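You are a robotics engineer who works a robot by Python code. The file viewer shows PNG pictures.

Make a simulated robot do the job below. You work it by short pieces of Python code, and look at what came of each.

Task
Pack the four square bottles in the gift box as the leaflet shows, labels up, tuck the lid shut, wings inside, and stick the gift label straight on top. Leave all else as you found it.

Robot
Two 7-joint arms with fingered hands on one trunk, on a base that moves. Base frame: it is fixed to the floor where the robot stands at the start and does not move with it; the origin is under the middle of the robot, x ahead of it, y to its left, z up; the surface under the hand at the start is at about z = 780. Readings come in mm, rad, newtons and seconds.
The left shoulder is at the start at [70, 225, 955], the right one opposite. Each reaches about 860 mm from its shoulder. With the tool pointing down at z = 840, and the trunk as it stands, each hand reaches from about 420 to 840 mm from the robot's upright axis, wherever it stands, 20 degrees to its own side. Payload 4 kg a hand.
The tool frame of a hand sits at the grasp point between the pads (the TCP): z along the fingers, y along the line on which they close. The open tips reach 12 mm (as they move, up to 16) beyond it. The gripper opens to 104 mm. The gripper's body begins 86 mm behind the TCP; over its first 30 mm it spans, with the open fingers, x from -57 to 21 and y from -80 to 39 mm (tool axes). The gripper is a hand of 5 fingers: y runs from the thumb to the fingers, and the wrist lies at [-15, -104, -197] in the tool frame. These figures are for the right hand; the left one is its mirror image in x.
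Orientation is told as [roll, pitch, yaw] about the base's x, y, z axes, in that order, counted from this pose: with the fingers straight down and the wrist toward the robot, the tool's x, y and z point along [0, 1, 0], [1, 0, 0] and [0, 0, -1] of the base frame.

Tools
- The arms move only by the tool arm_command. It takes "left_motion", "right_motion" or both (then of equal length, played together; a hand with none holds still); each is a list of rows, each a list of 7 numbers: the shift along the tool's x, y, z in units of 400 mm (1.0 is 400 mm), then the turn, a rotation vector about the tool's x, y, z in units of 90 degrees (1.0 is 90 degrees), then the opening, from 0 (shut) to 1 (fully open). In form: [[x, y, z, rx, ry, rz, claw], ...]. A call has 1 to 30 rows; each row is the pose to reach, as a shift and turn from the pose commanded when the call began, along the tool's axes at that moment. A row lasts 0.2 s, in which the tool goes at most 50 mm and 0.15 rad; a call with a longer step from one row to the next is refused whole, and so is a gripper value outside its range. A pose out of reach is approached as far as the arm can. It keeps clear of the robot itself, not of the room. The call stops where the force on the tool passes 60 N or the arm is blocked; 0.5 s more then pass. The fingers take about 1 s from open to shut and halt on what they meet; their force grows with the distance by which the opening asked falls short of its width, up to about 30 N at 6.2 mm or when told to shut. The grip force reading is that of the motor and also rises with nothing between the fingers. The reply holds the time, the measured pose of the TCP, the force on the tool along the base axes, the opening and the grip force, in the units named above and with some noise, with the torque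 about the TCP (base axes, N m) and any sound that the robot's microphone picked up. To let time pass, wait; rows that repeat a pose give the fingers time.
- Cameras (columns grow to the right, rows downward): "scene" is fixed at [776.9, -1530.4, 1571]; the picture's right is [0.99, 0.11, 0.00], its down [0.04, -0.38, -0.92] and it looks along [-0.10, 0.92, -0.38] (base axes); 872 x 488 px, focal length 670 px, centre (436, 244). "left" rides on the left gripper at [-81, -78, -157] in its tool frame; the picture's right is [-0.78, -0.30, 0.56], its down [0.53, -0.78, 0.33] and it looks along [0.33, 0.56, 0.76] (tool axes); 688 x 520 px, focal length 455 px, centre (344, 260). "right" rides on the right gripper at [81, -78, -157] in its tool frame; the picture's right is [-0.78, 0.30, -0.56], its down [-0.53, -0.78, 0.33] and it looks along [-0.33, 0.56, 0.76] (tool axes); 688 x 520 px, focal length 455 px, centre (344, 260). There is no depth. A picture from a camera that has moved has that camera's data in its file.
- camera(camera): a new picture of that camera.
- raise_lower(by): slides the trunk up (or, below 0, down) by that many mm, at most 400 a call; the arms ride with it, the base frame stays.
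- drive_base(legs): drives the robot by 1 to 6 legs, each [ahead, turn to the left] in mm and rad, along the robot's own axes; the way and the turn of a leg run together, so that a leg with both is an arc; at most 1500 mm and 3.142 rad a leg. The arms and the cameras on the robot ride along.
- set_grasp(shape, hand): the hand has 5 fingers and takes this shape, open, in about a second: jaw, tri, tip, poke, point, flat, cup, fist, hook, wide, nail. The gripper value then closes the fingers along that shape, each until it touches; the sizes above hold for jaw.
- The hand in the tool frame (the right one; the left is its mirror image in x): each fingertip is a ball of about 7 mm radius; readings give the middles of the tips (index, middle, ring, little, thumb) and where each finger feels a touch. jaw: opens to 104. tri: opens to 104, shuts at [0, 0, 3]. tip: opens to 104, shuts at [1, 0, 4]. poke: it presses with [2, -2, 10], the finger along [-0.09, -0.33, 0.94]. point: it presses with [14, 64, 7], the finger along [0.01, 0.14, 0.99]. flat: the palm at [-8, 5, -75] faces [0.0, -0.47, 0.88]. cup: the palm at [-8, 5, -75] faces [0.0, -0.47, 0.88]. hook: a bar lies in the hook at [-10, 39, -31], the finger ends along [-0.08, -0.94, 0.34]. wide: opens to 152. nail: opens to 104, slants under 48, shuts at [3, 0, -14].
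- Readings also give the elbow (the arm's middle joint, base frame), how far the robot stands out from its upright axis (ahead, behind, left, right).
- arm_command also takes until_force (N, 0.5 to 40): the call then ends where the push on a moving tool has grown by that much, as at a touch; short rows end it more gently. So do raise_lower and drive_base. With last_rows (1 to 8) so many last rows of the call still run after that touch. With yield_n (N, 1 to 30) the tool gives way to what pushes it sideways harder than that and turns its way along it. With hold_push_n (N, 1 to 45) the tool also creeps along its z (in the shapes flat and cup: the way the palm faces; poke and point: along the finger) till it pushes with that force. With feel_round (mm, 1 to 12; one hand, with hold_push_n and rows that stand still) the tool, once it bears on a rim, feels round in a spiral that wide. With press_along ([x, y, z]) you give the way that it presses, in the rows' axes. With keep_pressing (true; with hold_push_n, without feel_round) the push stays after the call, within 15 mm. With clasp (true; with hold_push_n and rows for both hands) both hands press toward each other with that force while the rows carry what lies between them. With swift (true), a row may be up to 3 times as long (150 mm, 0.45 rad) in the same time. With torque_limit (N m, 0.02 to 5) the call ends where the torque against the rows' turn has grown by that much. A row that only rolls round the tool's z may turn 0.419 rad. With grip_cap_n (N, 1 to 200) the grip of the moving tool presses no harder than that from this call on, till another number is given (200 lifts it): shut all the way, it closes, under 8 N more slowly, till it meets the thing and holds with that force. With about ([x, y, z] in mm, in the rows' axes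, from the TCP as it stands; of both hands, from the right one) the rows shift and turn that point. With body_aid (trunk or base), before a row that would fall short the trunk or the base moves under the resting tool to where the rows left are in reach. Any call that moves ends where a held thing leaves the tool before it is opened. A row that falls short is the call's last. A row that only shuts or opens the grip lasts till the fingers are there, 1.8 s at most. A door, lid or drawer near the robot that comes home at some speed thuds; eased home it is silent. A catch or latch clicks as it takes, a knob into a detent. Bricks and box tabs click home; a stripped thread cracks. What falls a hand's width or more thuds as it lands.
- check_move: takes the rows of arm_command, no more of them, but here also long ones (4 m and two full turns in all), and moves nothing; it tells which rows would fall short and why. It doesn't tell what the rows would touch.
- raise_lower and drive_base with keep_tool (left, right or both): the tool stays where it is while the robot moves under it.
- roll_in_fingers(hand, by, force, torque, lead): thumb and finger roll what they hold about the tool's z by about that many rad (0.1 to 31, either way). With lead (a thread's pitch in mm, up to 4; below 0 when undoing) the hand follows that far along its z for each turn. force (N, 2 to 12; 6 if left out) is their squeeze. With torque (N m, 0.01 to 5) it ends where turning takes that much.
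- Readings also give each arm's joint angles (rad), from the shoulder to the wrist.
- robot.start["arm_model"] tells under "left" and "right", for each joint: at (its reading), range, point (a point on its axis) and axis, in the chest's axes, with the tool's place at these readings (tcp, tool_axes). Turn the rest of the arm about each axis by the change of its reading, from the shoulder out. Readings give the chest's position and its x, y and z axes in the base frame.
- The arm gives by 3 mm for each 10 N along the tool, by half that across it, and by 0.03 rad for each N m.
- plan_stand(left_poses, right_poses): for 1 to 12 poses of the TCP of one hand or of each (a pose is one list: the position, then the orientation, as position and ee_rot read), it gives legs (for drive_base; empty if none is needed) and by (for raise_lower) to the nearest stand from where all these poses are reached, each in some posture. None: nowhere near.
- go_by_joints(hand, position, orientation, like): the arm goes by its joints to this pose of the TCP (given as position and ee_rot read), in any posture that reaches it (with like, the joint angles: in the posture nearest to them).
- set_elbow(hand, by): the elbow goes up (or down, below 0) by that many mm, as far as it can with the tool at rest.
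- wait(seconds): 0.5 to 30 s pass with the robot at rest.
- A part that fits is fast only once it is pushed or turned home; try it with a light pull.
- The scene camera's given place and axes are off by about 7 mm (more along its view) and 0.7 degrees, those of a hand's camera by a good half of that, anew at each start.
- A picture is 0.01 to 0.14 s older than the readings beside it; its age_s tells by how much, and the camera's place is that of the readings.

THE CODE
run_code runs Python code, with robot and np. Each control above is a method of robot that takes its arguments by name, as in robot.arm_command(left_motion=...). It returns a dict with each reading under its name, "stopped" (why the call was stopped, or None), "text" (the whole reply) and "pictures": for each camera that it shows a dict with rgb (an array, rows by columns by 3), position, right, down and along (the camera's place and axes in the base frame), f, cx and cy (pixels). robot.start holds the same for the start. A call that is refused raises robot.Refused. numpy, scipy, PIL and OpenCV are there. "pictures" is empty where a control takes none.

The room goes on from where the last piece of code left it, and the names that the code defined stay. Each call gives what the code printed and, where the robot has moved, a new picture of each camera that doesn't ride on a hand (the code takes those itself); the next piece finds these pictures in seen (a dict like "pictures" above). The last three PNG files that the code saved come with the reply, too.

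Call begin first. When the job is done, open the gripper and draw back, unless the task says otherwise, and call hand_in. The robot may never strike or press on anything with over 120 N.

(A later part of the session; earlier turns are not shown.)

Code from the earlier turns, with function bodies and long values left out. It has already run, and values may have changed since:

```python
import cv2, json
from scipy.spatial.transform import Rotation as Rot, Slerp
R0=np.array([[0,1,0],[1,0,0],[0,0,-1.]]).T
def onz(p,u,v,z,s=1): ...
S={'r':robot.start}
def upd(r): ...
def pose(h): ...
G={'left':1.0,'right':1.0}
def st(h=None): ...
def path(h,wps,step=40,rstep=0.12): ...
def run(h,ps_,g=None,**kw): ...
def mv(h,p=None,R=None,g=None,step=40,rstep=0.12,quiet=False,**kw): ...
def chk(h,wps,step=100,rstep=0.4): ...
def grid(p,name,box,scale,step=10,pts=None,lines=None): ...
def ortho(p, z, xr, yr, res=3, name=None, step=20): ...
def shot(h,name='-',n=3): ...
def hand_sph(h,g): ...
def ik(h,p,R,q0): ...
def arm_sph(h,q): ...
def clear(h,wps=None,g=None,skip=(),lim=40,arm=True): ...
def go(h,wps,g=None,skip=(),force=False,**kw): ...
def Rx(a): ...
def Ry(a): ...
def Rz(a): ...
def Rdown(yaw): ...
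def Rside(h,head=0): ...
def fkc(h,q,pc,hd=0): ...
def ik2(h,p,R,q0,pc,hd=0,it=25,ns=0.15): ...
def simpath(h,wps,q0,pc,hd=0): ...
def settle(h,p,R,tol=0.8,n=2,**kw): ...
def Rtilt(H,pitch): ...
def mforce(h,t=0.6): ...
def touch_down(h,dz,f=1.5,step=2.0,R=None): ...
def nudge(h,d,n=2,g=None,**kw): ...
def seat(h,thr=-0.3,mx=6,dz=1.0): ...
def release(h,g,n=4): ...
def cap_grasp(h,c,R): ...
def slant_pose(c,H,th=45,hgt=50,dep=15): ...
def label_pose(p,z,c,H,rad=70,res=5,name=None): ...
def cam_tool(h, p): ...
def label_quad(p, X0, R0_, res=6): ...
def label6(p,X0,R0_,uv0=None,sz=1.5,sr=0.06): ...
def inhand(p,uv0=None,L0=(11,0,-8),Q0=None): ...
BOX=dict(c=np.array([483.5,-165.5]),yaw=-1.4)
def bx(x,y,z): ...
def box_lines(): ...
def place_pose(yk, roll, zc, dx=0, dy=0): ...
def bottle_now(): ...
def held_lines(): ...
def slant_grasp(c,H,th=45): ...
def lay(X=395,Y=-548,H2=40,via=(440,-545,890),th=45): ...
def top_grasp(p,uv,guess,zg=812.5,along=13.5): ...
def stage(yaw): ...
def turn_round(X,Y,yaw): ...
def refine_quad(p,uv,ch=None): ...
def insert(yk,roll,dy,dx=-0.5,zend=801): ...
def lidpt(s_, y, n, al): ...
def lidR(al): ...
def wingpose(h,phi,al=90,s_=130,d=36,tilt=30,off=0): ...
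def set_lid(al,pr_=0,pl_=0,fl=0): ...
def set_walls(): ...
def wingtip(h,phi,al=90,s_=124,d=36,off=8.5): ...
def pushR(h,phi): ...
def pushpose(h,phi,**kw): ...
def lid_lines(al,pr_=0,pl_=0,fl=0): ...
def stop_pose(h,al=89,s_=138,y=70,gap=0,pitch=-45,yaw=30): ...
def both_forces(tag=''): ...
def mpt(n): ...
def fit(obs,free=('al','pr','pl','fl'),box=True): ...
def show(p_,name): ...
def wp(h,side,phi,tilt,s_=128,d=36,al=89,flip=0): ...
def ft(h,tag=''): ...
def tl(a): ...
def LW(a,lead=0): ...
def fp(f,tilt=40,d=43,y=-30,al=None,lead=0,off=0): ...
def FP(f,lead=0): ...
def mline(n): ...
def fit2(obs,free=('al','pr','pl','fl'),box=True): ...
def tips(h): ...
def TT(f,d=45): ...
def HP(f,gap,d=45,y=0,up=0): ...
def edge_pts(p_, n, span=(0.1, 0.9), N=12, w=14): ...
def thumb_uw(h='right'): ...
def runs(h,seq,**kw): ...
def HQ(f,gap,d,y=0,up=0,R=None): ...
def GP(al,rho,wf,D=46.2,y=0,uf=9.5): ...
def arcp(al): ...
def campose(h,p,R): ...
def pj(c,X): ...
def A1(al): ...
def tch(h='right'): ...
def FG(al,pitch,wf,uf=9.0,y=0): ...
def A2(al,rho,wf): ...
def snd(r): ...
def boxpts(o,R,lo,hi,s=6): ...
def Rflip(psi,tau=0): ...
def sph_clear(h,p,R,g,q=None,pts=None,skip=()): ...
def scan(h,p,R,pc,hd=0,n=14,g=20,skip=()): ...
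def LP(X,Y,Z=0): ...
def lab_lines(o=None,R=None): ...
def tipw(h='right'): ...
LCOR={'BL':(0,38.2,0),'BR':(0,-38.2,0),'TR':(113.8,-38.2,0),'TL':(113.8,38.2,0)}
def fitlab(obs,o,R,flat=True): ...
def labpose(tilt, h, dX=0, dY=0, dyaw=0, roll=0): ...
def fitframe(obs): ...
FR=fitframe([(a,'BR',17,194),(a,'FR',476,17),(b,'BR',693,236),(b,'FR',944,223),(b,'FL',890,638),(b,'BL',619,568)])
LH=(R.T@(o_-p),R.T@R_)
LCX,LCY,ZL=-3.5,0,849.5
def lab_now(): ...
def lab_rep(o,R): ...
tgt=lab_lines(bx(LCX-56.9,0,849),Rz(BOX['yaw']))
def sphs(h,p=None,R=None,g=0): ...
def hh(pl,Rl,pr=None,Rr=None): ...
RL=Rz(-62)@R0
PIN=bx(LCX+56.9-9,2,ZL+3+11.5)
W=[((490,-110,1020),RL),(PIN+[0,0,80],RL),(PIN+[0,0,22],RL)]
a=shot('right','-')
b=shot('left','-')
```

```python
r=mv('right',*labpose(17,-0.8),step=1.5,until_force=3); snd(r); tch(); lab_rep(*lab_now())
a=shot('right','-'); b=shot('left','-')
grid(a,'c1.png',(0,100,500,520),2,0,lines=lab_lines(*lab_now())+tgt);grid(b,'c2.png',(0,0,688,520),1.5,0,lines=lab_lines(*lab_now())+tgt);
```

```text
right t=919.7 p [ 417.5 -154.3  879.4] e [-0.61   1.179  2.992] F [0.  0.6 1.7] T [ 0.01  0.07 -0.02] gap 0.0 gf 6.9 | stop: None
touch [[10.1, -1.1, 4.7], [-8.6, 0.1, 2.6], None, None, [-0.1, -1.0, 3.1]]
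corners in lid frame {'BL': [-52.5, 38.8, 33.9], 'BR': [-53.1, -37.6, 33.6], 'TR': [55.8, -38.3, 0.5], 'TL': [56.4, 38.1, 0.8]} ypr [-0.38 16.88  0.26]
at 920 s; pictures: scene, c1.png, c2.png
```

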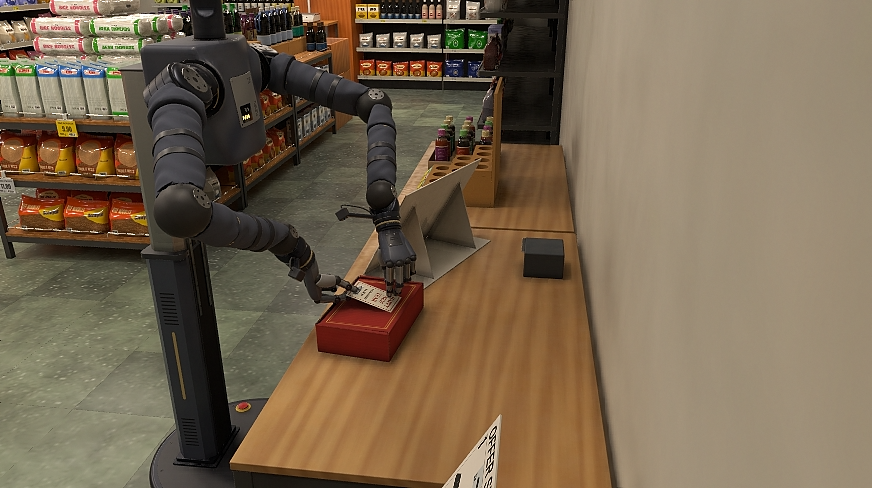

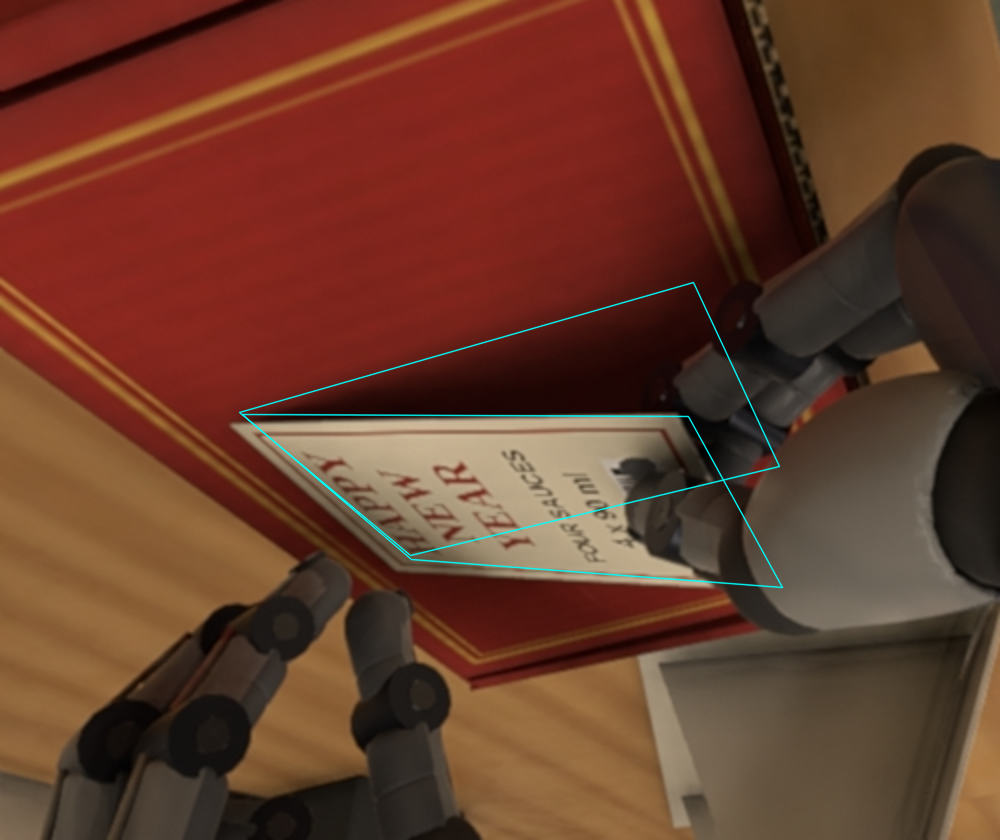

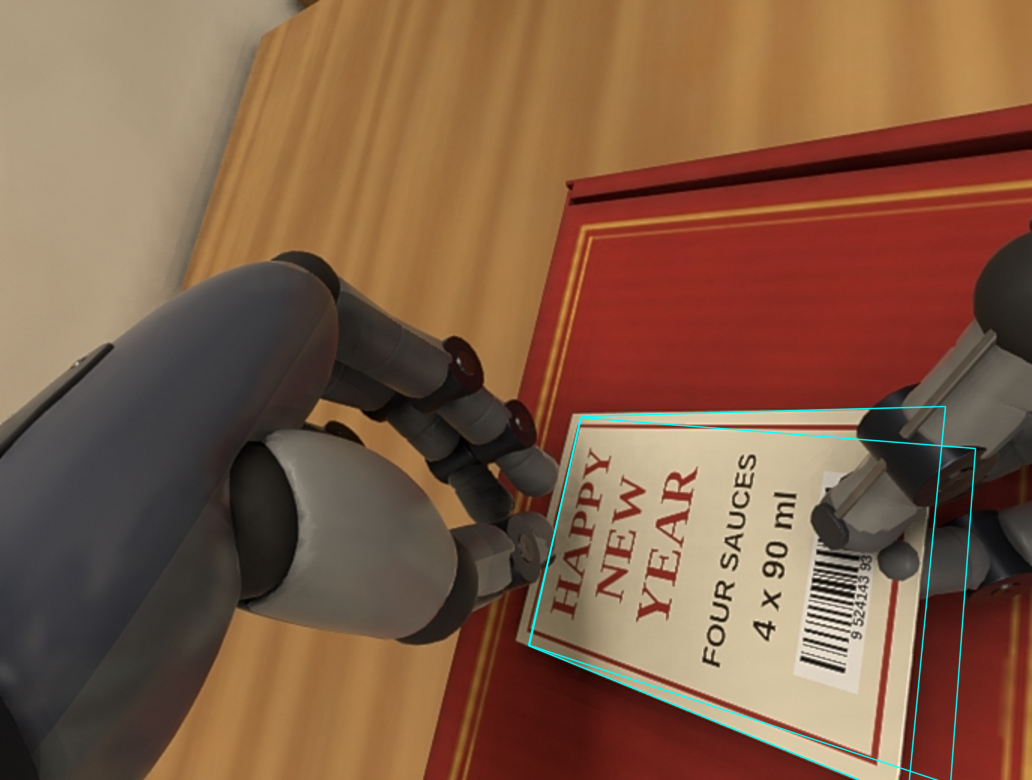

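```python
def ang(p_,A,B,z):
    X=onz(p_,*A,z,1.5);Y=onz(p_,*B,z,1.5);d=Y-X;return round(float(np.degrees(np.arctan2(d[1],d[0]))),2),((X+Y)/2).round(1)
print('label far edge',ang(b,(573,414),(516,639),851),'frame back',ang(b,(580,226),(443,779),851),'frame side',ang(b,(1020,182),(580,226),850))
p,R=pose('left')
r=mv('left',PIN+[0,0,8],RL,step=4,until_force=2.5)
r=upd(robot.arm_command(left_motion=[[0,0,0,0,0,0,float(G['left'])]]*10,hold_push_n=4,keep_pressing=True)); st('left'); st('right'); tch('left'); snd(r)
a=shot('right','c1.png'); b=shot('left','c2.png')
```

```text
label far edge (79.51, array([ 523.1, -157.3,  851. ])) frame back (80.75, array([ 536.4, -173.4,  851. ])) frame side (-9.66, array([ 453.3, -260.6,  850. ]))
left t=921.6 p [ 510.3 -152.5  872.3] e [-0.003  0.002 -1.088] F [ 0.3 -0.4 -0.2] T [-0.02  0.    0.  ] gap 2.5 gf 0.1 | stop: None
left t=923.9 p [ 510.3 -154.2  868.7] e [-0.003  0.002 -1.088] F [0.4 0.2 5.5] T [0.1  0.05 0.01] gap 2.6 gf 0.1 | stop: None
right t=923.9 p [ 417.5 -154.7  879.2] e [-0.604  1.177  2.998] F [0.1 0.6 0.4] T [-0.03  0.07 -0.02] gap 0.0 gf 6.9 | stop: None
touch [None, None, None, None, [-3.4, -12.2, 12.5]]
at 924 s; pictures: scene, c1.png, c2.png
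```

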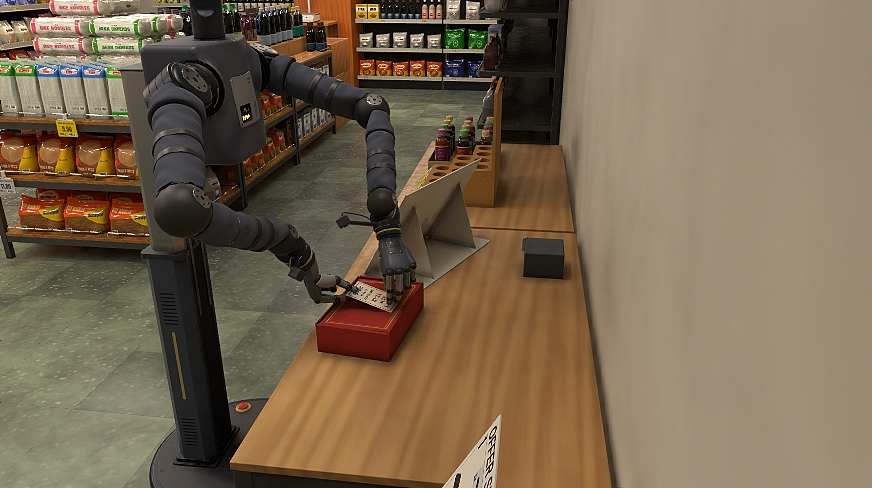

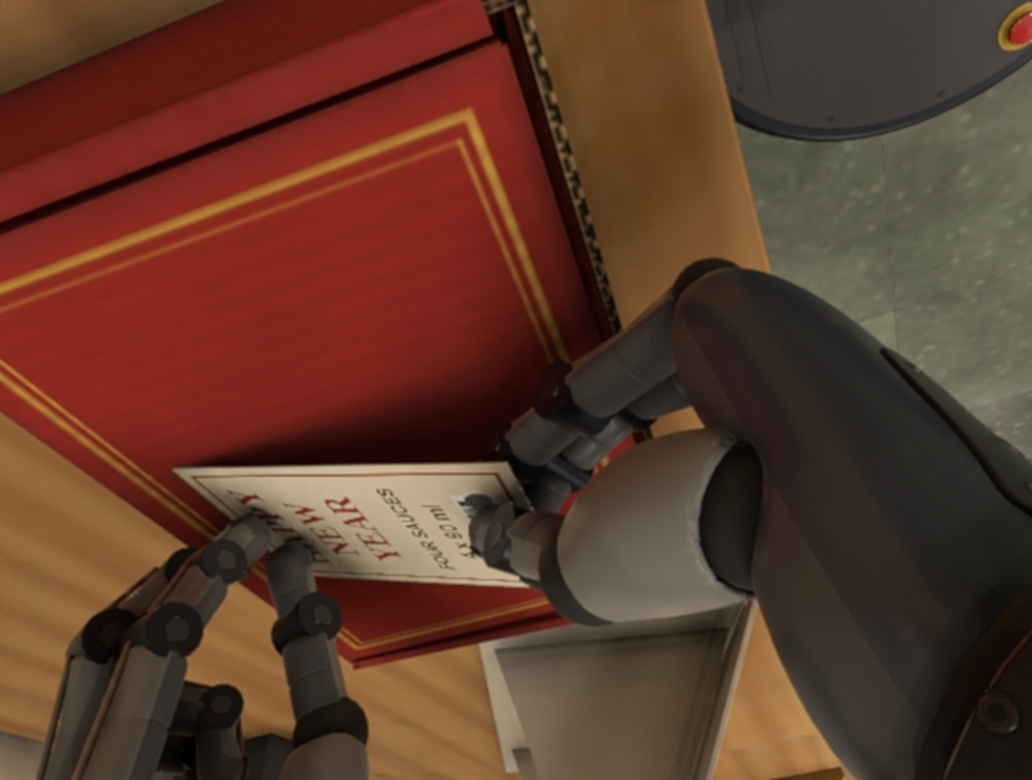

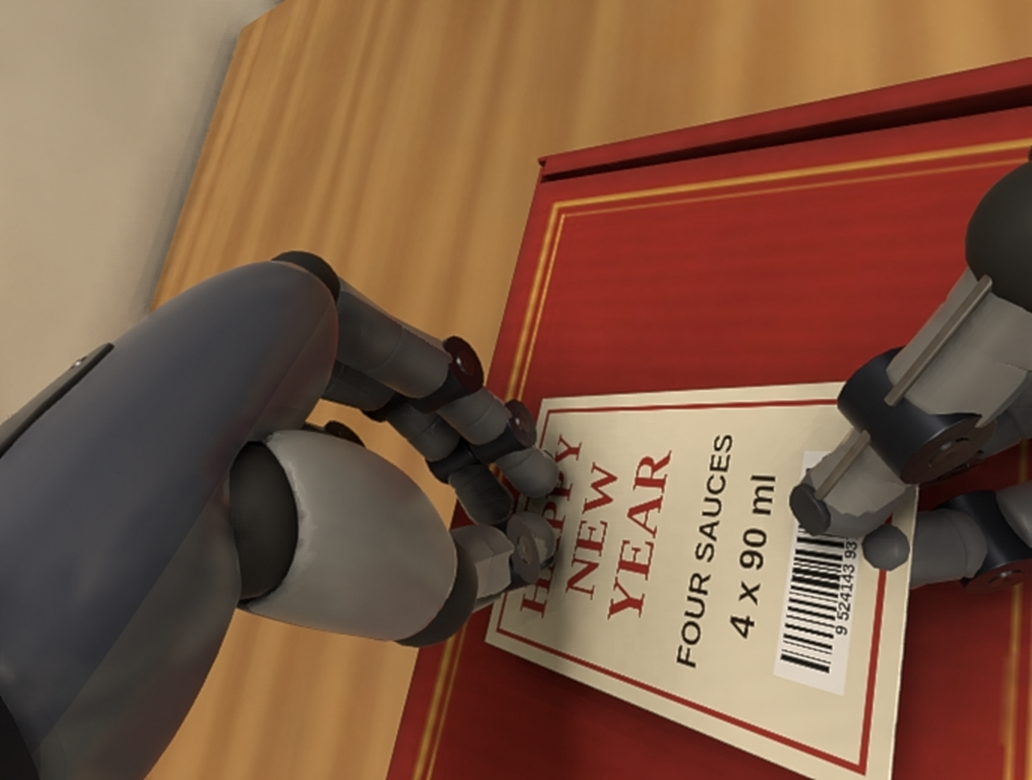

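```python
from scipy.ndimage import map_coordinates
def edge_fit(p_,A,B,ch=2,sign=1,w=3,N=20,ridge=False):
    g=cv2.GaussianBlur(np.asarray(p_['rgb'])[...,ch].astype(np.float32),(0,0),0.7)
    A=np.array(A)/1.5;B=np.array(B)/1.5;t=(B-A)/np.linalg.norm(B-A);n=np.array([-t[1],t[0]]);E=[]
    for f_ in np.linspace(0,1,N):
        o=np.arange(-w,w+.01,0.1);Pp=A+(B-A)*f_+o[:,None]*n
        v=map_coordinates(g,[Pp[:,1]-0.5,Pp[:,0]-0.5],order=3,mode='nearest');d=v if ridge else np.abs(np.gradient(v));E.append(Pp[d.argmax()])
    return np.array(E)
def dirz(p_,E,z):
    X=np.array([onz(p_,u,v,z,1)[:2] for u,v in E],np.float32);vx,vy,x0,y0=cv2.fitLine(X,cv2.DIST_HUBER,0.2,0.01,0.01).ravel()
    return round(float((np.degrees(np.arctan2(vy,vx))+45)%90-45),2),np.round([x0,y0],1)
E1=np.vstack([edge_fit(b,(540.5,401),(537,416),w=2,N=6),edge_fit(b,(492,611),(486,638),w=2,N=8)])
E2=np.vstack([edge_fit(b,(554,215),(512,390),1,ridge=True,w=2.5),edge_fit(b,(447,660),(419,775),1,ridge=True,w=2.5)])
print('left: far edge',dirz(b,E1,851),'frame back',dirz(b,E2,851))
E3=edge_fit(a,(177,471),(232,520),w=2); E4=edge_fit(a,(5,369),(190,540),1,ridge=True,w=2.5)
print('right: far edge',dirz(a,E3,851),'frame back',dirz(a,E4,851))
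o_,R_=fitlab([(a,'TR',172,468),(a,'BR',508,462),(b,'TR',541,398),(b,'TL',485,642)],*lab_now(),flat=False); lab_rep(o_,R_)
grid(b,'c1.png',(250,120,450,520),2.5,0,pts=[onz(b,u,v,851,1) for u,v in np.vstack([E1,E2])]);
grid(a,'c2.png',(0,200,260,460),3.5,0,pts=[onz(a,u,v,851,1) for u,v in np.vstack([E3,E4])]);
```

```text
left: far edge (-9.13, array([ 523.4, -152.4], dtype=float32)) frame back (-8.56, array([ 534.9, -165.4], dtype=float32))
right: far edge (-9.31, array([ 520.3, -179.6], dtype=float32)) frame back (-14.0, array([ 531.5, -204.4], dtype=float32))
label o [ 414.1 -139.9  881. ] ypr [-9.6 15.1 -0.9] res [0.4 0.1 0.5 0.3]
corners in lid frame {'BL': [-50.1, 38.7, 30.9], 'BR': [-51.1, -37.7, 32.0], 'TR': [58.8, -39.5, 2.4], 'TL': [59.7, 36.9, 1.2]} ypr [-0.96 15.11 -0.89]
at 924 s; pictures: c1.png, c2.png
```

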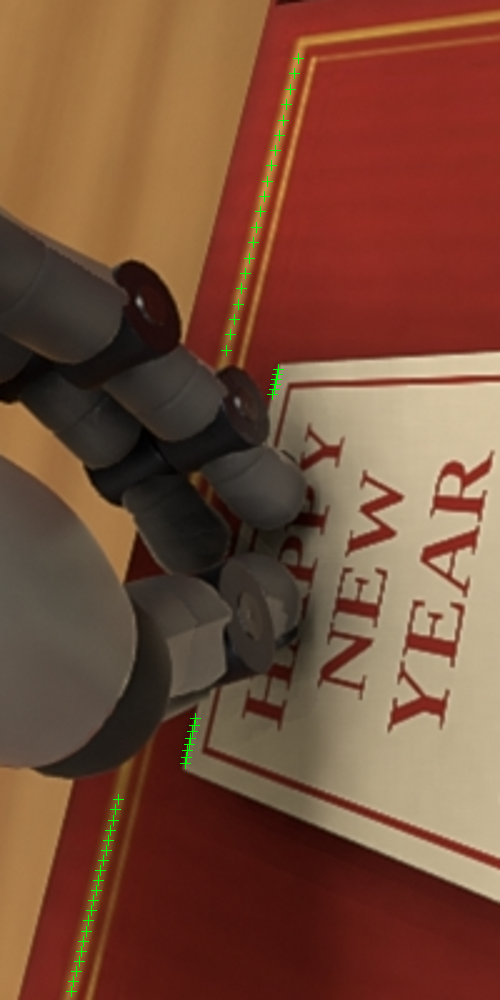

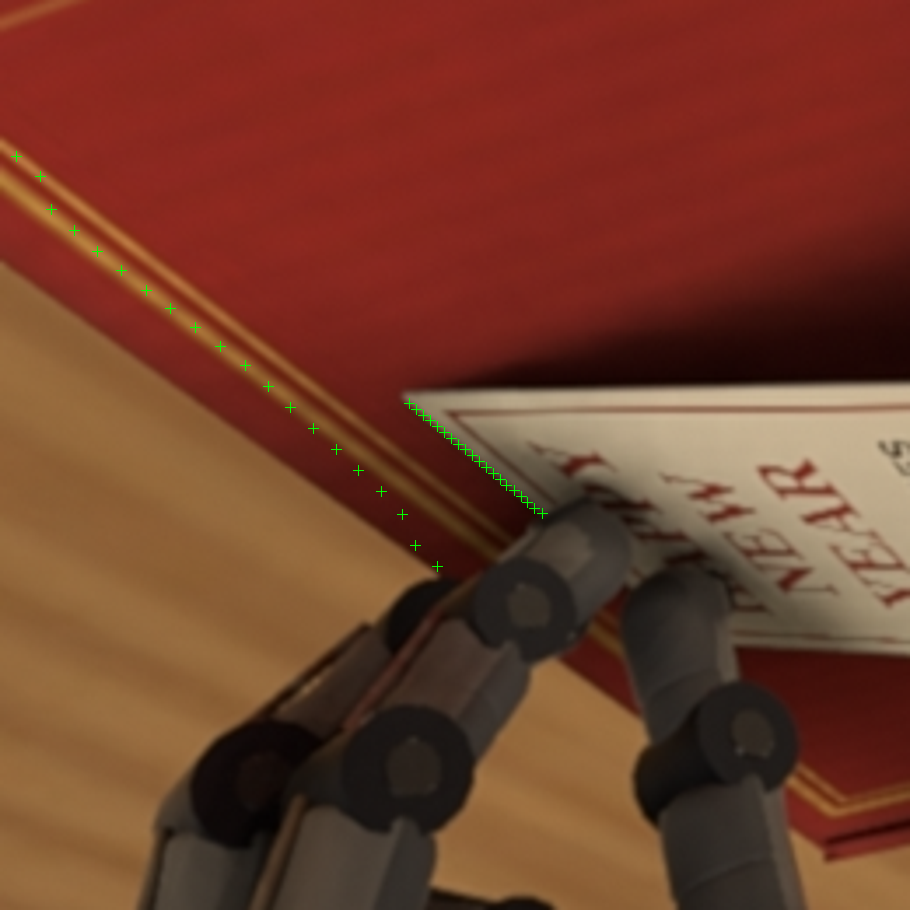

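```python
p,R=pose('right')
up=np.array([1.2,0,4.0])
r=runs('right',[(p+up*0.5,R,7/104),(p+up,R,7/104),(p+up,R,7/104)]); st('right'); tch(); st('left'); snd(r)
b=shot('left','c1.png')
d=Rz(BOX['yaw']+10)@np.array([-1,0,0])
p,R=pose('right')
r=mv('right',p+d*14+[0,0,0.5],R,step=2); tch(); st('left'); snd(r)
b=shot('left','c2.png')
```

```text
right t=925.0 p [ 417.9 -154.1  883.6] e [-0.607  1.178  2.995] F [0.6 0.6 1.1] T [-0.01  0.06  0.02] gap 5.4 gf 0.1 | stop: None
touch [None, [-6.8, 47.0, -28.0], None, None, None]
left t=925.0 p [ 510.5 -154.3  869.1] e [-0.003  0.002 -1.088] F [ 0.  -1.   2.4] T [ 0.05 -0.01  0.  ] gap 1.7 gf 0.0 | stop: None
right t=927.0 p [ 404.5 -155.1  881.6] e [-0.607  1.178  2.993] F [ 0.   0.1 -1.2] T [0.03 0.02 0.04] gap 5.7 gf 0.0 | stop: None
touch [[8.5, 2.9, 4.1], None, None, None, None]
left t=927.0 p [ 509.3 -154.9  868.7] e [-0.003  0.002 -1.088] F [ 0.9 -0.8  3.7] T [ 0.    0.05 -0.03] gap 2.2 gf 0.1 | stop: None
at 927 s; pictures: scene, c1.png, c2.png
```

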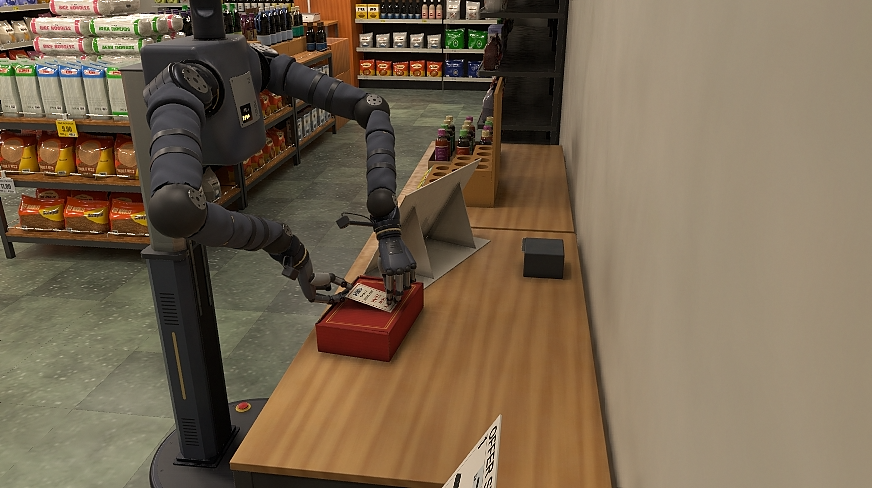

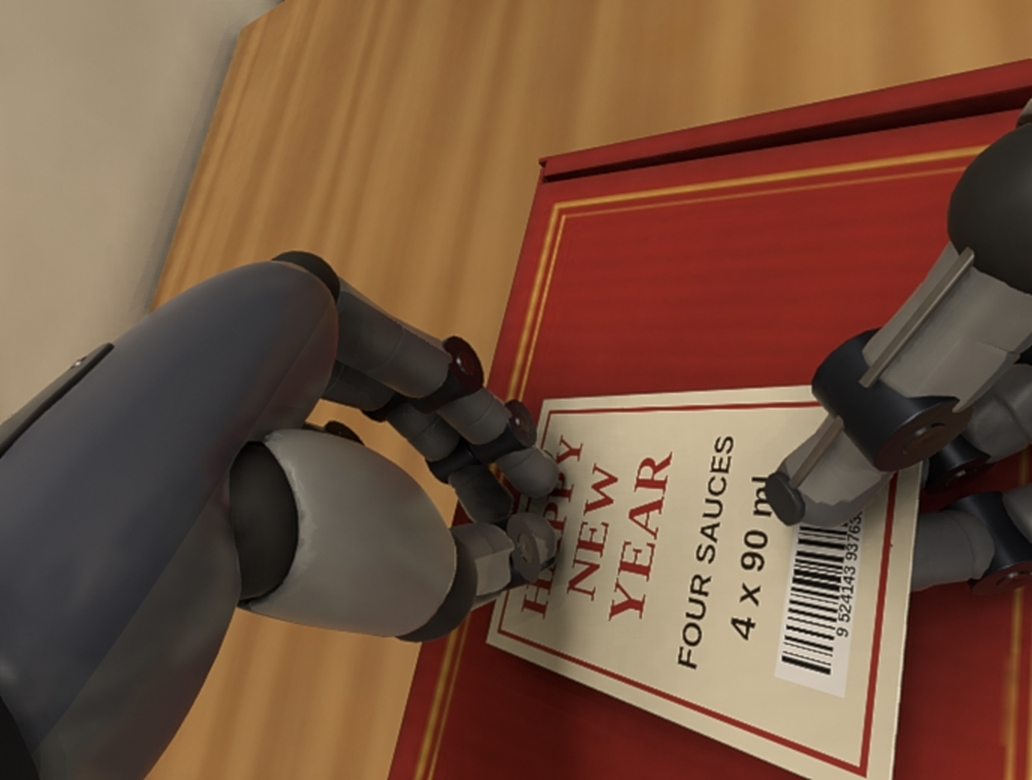

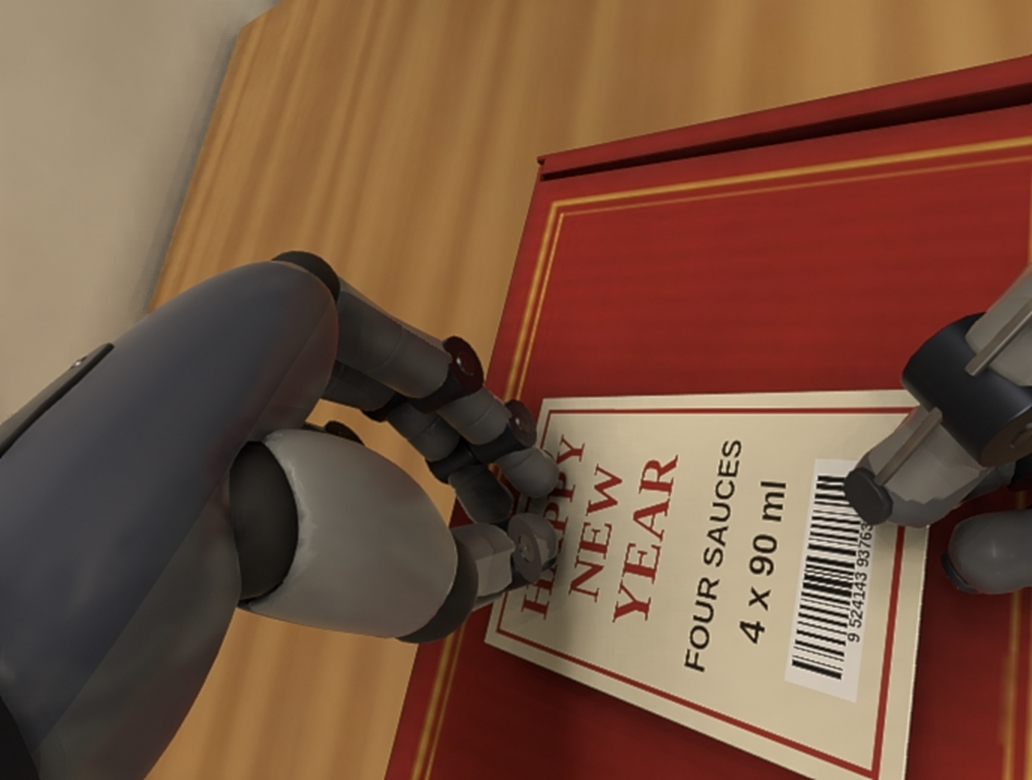

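```python
p,R=pose('right')
r=mv('right',p+d*22+[0,0,1],R,step=2); tch(); st('left'); snd(r); tch('left')
a=shot('right','c1.png'); b=shot('left','c2.png')
```

```text
right t=929.9 p [ 382.7 -156.   884.6] e [-0.605  1.18   2.997] F [ 0.8 -0.9  0.7] T [ 0.02 -0.02  0.  ] gap 7.0 gf 0.3 | stop: None
touch None
left t=929.9 p [ 511.1 -154.5  861.6] e [-0.003  0.002 -1.088] F [ 0.2 -0.3  4. ] T [0.02 0.02 0.  ] gap 2.6 gf 0.1 | stop: None
touch [[-5.1, 10.4, 11.1], [10.3, 5.0, 12.5], None, None, [-2.7, -13.1, 11.8]]
at 930 s; pictures: scene, c1.png, c2.png
```

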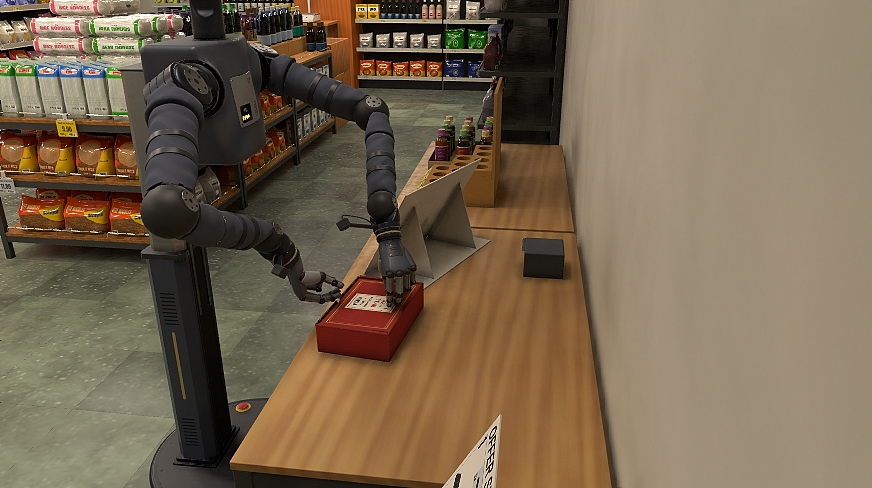

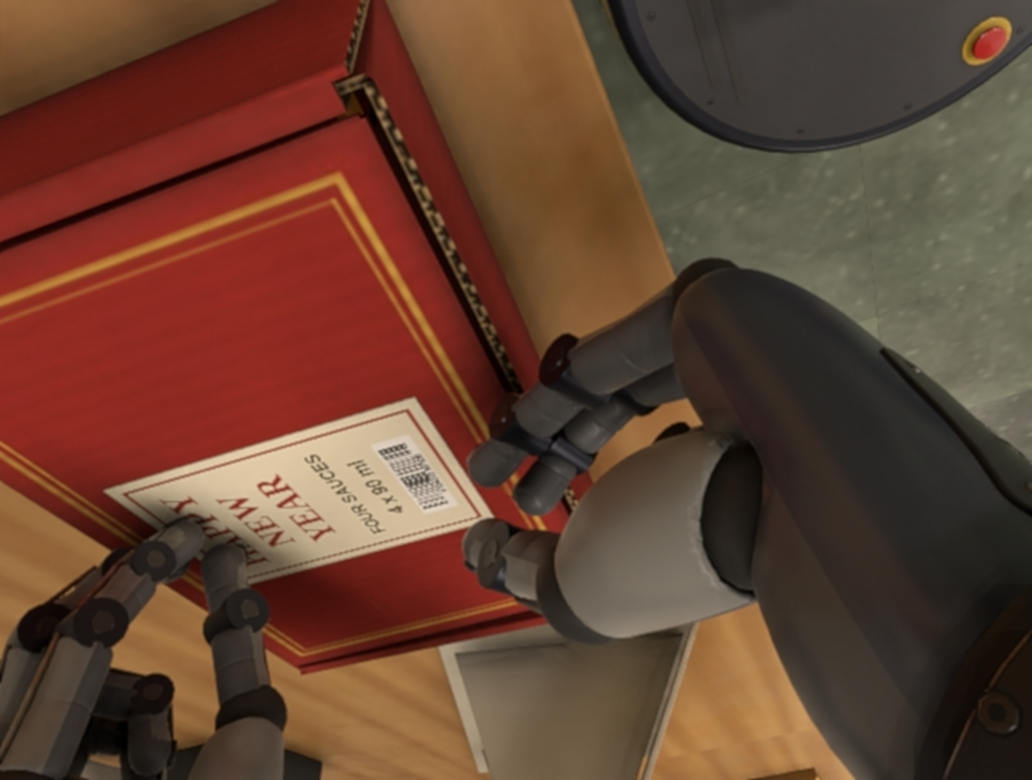

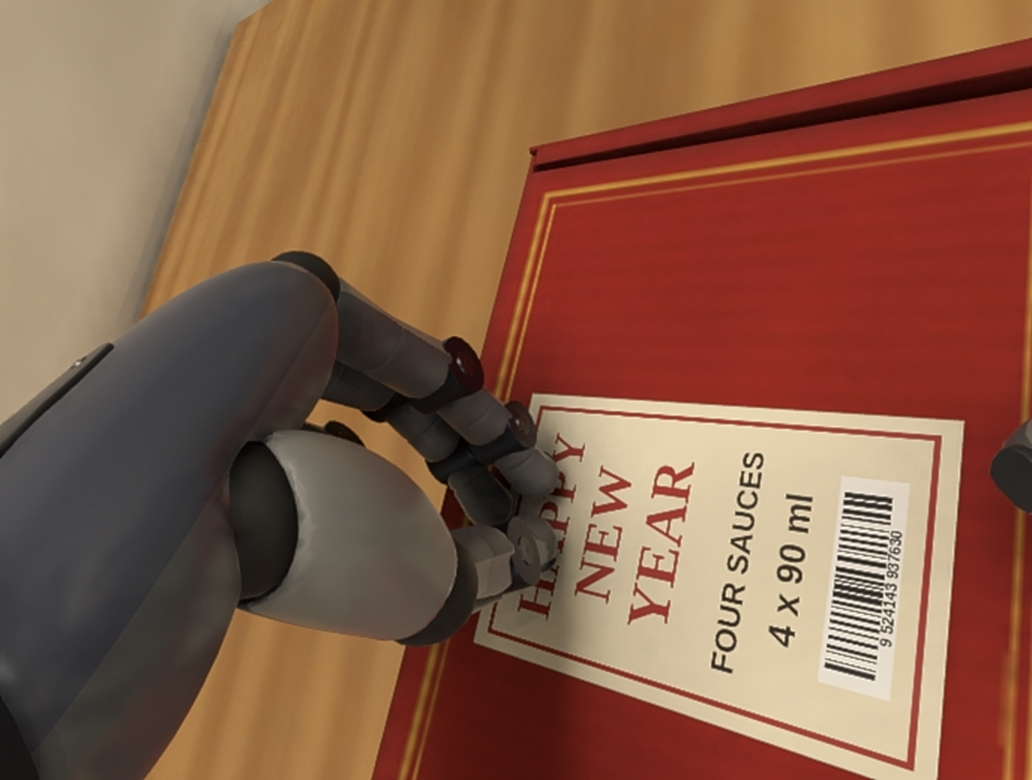

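```python
p,R=pose('right')
W=[(p+[-8,-5,35],R),((400,-330,980),R)]
r=go('right',W,step=20)
def press(X,Y,f=8,n=6,hop=10):
    P=bx(LCX+X,Y,862+X*0.012)
    p,R=pose('left')
    run('left',path('left',[([p[0],p[1],max(p[2],P[2]+hop)],RL),(P+[0,0,hop],RL),(P+[0,0,4],RL)],12,0.1))
    r=upd(robot.arm_command(left_motion=[[0,0,0,0,0,0,float(G['left'])]]*n,hold_push_n=f)); snd(r)
    print((X,Y),'z %.1f'%r['left_position'][2],'F',r.get('left_mean force'),r['left_wrist_force'],'touch',[i for i,t in enumerate(r.get('left_touch') or []) if t is not None],r['stopped'])
    return r
r=upd(robot.arm_command(left_motion=[[0,0,0,0,0,0,float(G['left'])]]*6,hold_push_n=8)); st('left'); snd(r)
r=press(0,0,10,10)
p,R=pose('left'); mv('left',p+[0,0,15],R,step=8)
a=shot('right','c1.png'); b=shot('left','c2.png')
```

```text
right t=932.8 p [ 399.8 -329.7  978. ] e [-0.607  1.178  2.995] F [-0.2 -0.3  0.6] T [0.   0.   0.01] gap 7.0 gf 0.1 | stop: None
clear: {} ikerr 0.0 elbow [  86. -555. 1345.] q [ 0.8   1.66 -1.66  2.2   1.   -0.24 -2.73]
left t=934.2 p [ 510.6 -154.8  862.4] e [-0.001 -0.003 -1.088] F [-0.1 -0.2  7. ] T [-0.06  0.04  0.02] gap 3.6 gf 0.1 | stop: None
(0, 0) z 860.7 F [0.12, -0.18, 9.14] [-0.8, -0.2, 11.6] touch [0, 1, 4] None
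left t=939.2 p [ 462.4 -146.5  869.6] e [ 0.     0.004 -1.079] F [-0.5  1.   0.3] T [ 0.02 -0.02 -0.02] gap 2.7 gf 0.0 | stop: None
at 939 s; pictures: scene, c1.png, c2.png
```

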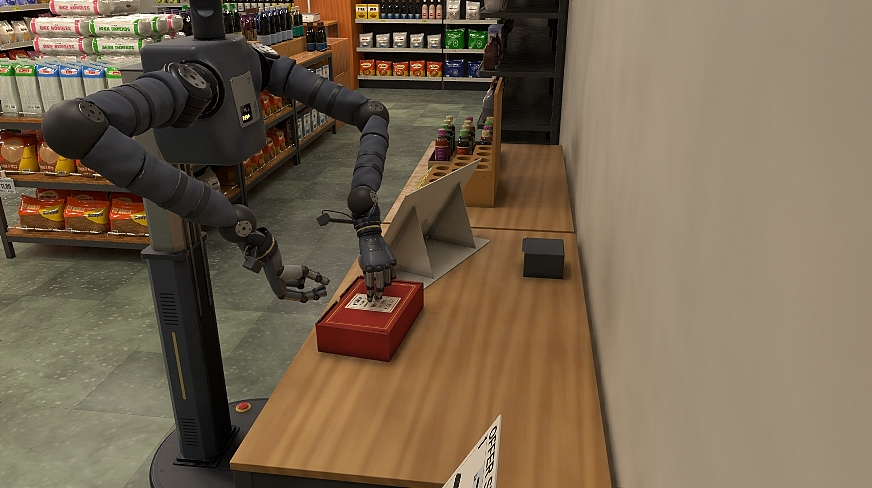

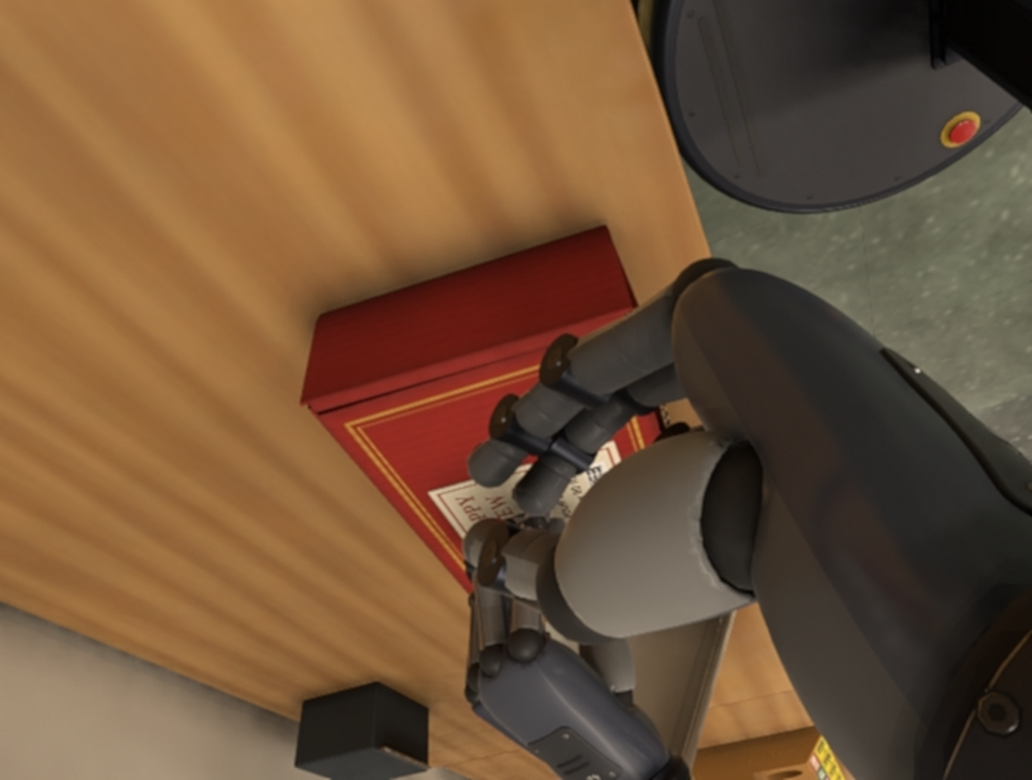

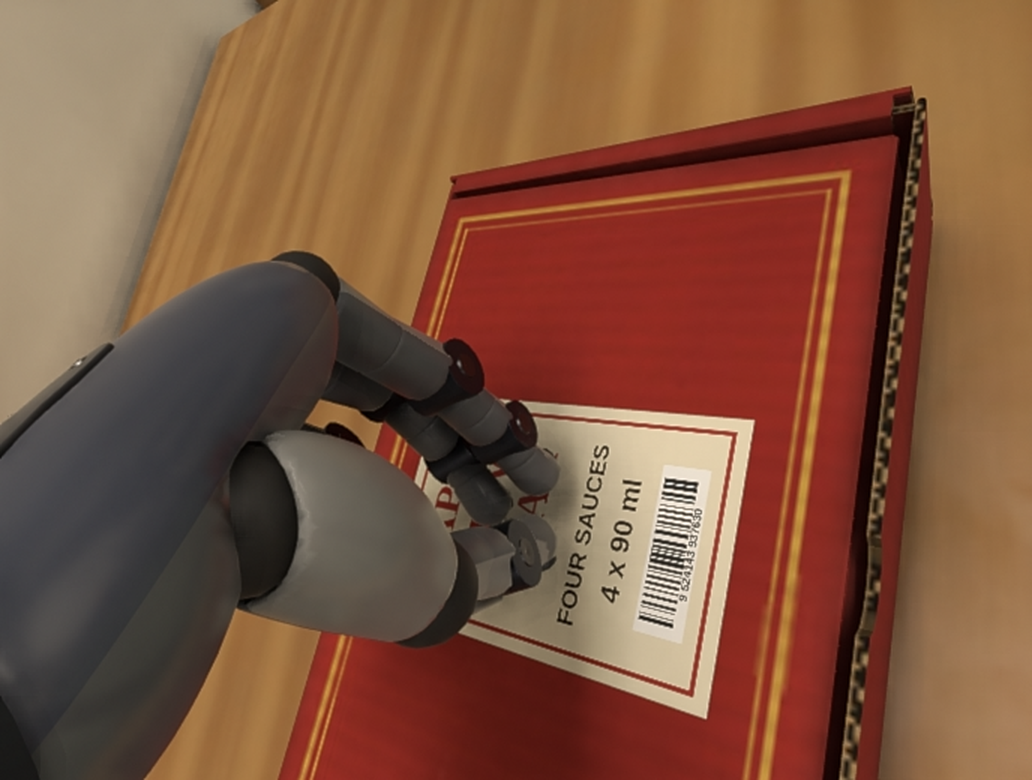

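```python
GR=[(X,Y) for i,X in enumerate((-46,-23,0,21,42)) for Y in ((-21,3,27) if i%2==0 else (27,3,-21))]
Wg=[(bx(LCX+X,Y,862),RL) for X,Y in [(-46,-21),(-46,27),(42,27),(42,-21)]]
print(chk('left',Wg).split('\n')[0]); clear('left',Wg,lim=70,skip=('lid','walls','wingL','wingR','table'))
print(hh(*Wg[0]))
for X,Y in GR[:9]:
    r=press(X,Y,8,10,hop=12)
    if r['stopped']: break
```

```text
every row is in reach
clear: {('arm', 'easel'): (38.8, 'wp', 6, 'sph', 21), ('hand', 'easel'): (68.9, 'wp', 6, 'sph', 23)} ikerr 0.0 elbow [ 401.  182. 1220.] q [ 1.22 -0.07 -2.04  1.18  0.94 -0.46  0.65]
(115, (np.int64(8), np.int64(4)))
(-46, -21) z 858.7 F [0.35, 0.27, 5.99] [-0.2, -0.7, 7.2] touch [0, 1, 4] None
(-46, 3) z 859.3 F [-0.04, 0.32, 7.02] [-0.1, 0.3, 7.8] touch [0, 1, 4] None
(-46, 27) z 859.9 F [0.27, 0.18, 7.22] [0.4, 0.7, 7.9] touch [0, 1] None
(-23, 27) z 860.3 F [0.35, -0.35, 6.95] [0.2, 0.5, 7.1] touch [0, 1, 4] None
(-23, 3) z 861.0 F [-0.21, 0.26, 7.15] [-0.4, 0.0, 7.5] touch [0, 1, 4] None
(-23, -21) z 860.6 F [0.6, -0.17, 7.14] [0.7, -0.3, 7.3] touch [0, 1] None
(0, -21) z 861.2 F [0.08, 0.85, 7.64] [-0.5, 1.6, 8.7] touch [1, 4] None
(0, 3) z 860.4 F [-0.26, 0.51, 7.38] [-0.3, -0.3, 9.3] touch [0, 1, 4] None
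(0, 27) z 861.1 F [-0.36, 0.61, 7.27] [-1.4, 0.3, 8.7] touch [0, 1, 4] None
at 975 s; pictures: scene
```

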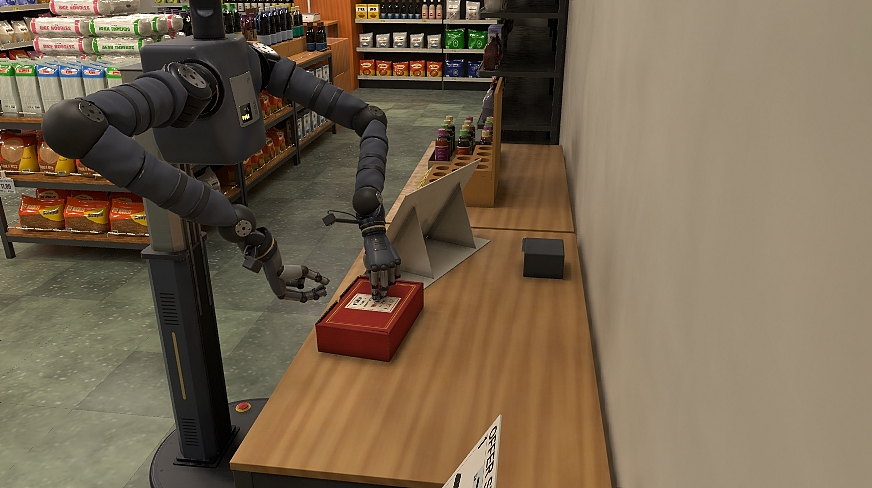

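```python
for X,Y in GR[9:]:
    r=press(X,Y,8,10,hop=12)
    if r['stopped']: break
p,R=pose('left')
r=go('left',[(p+[0,0,30],RL),((480,-130,960),RL),((480,-70,1040),Rz(-60)@R0)],step=20)
b=shot('left','c1.png')
ortho(b,850.5,(350,590),(-310,10),3,'c2.png',20)
```

```text
(21, 27) z 862.0 F [-0.1, -0.23, 7.58] [0.4, 0.8, 9.3] touch [0, 1, 4] None
(21, 3) z 861.7 F [-0.29, -0.41, 7.34] [-1.5, -0.3, 6.9] touch [0, 1, 4] None
(21, -21) z 860.8 F [-0.03, 0.33, 7.54] [-0.5, -0.5, 8.4] touch [0, 1, 4] None
(42, -21) z 862.8 F [-0.3, 0.39, 7.01] [-0.1, -0.2, 8.3] touch [0, 1, 4] None
(42, 3) z 862.0 F [0.32, 0.07, 7.1] [0.5, -1.3, 6.9] touch [0, 1, 4] None
(42, 27) z 861.8 F [-0.38, 0.07, 7.59] [0.1, -1.1, 7.5] touch [0, 1, 4] None
left t=1000.7 p [ 479.7  -69.8 1035.8] e [ 0.003  0.009 -1.052] F [-0.6 -0.3  0.3] T [ 0.02  0.   -0.01] gap 2.4 gf 0.0 | stop: None
clear: {} ikerr 0.0 elbow [ 404.  330. 1285.] q [ 1.4   0.39 -1.72  1.87  1.   -0.86  0.62]
at 1001 s; pictures: scene, c1.png, c2.png
```

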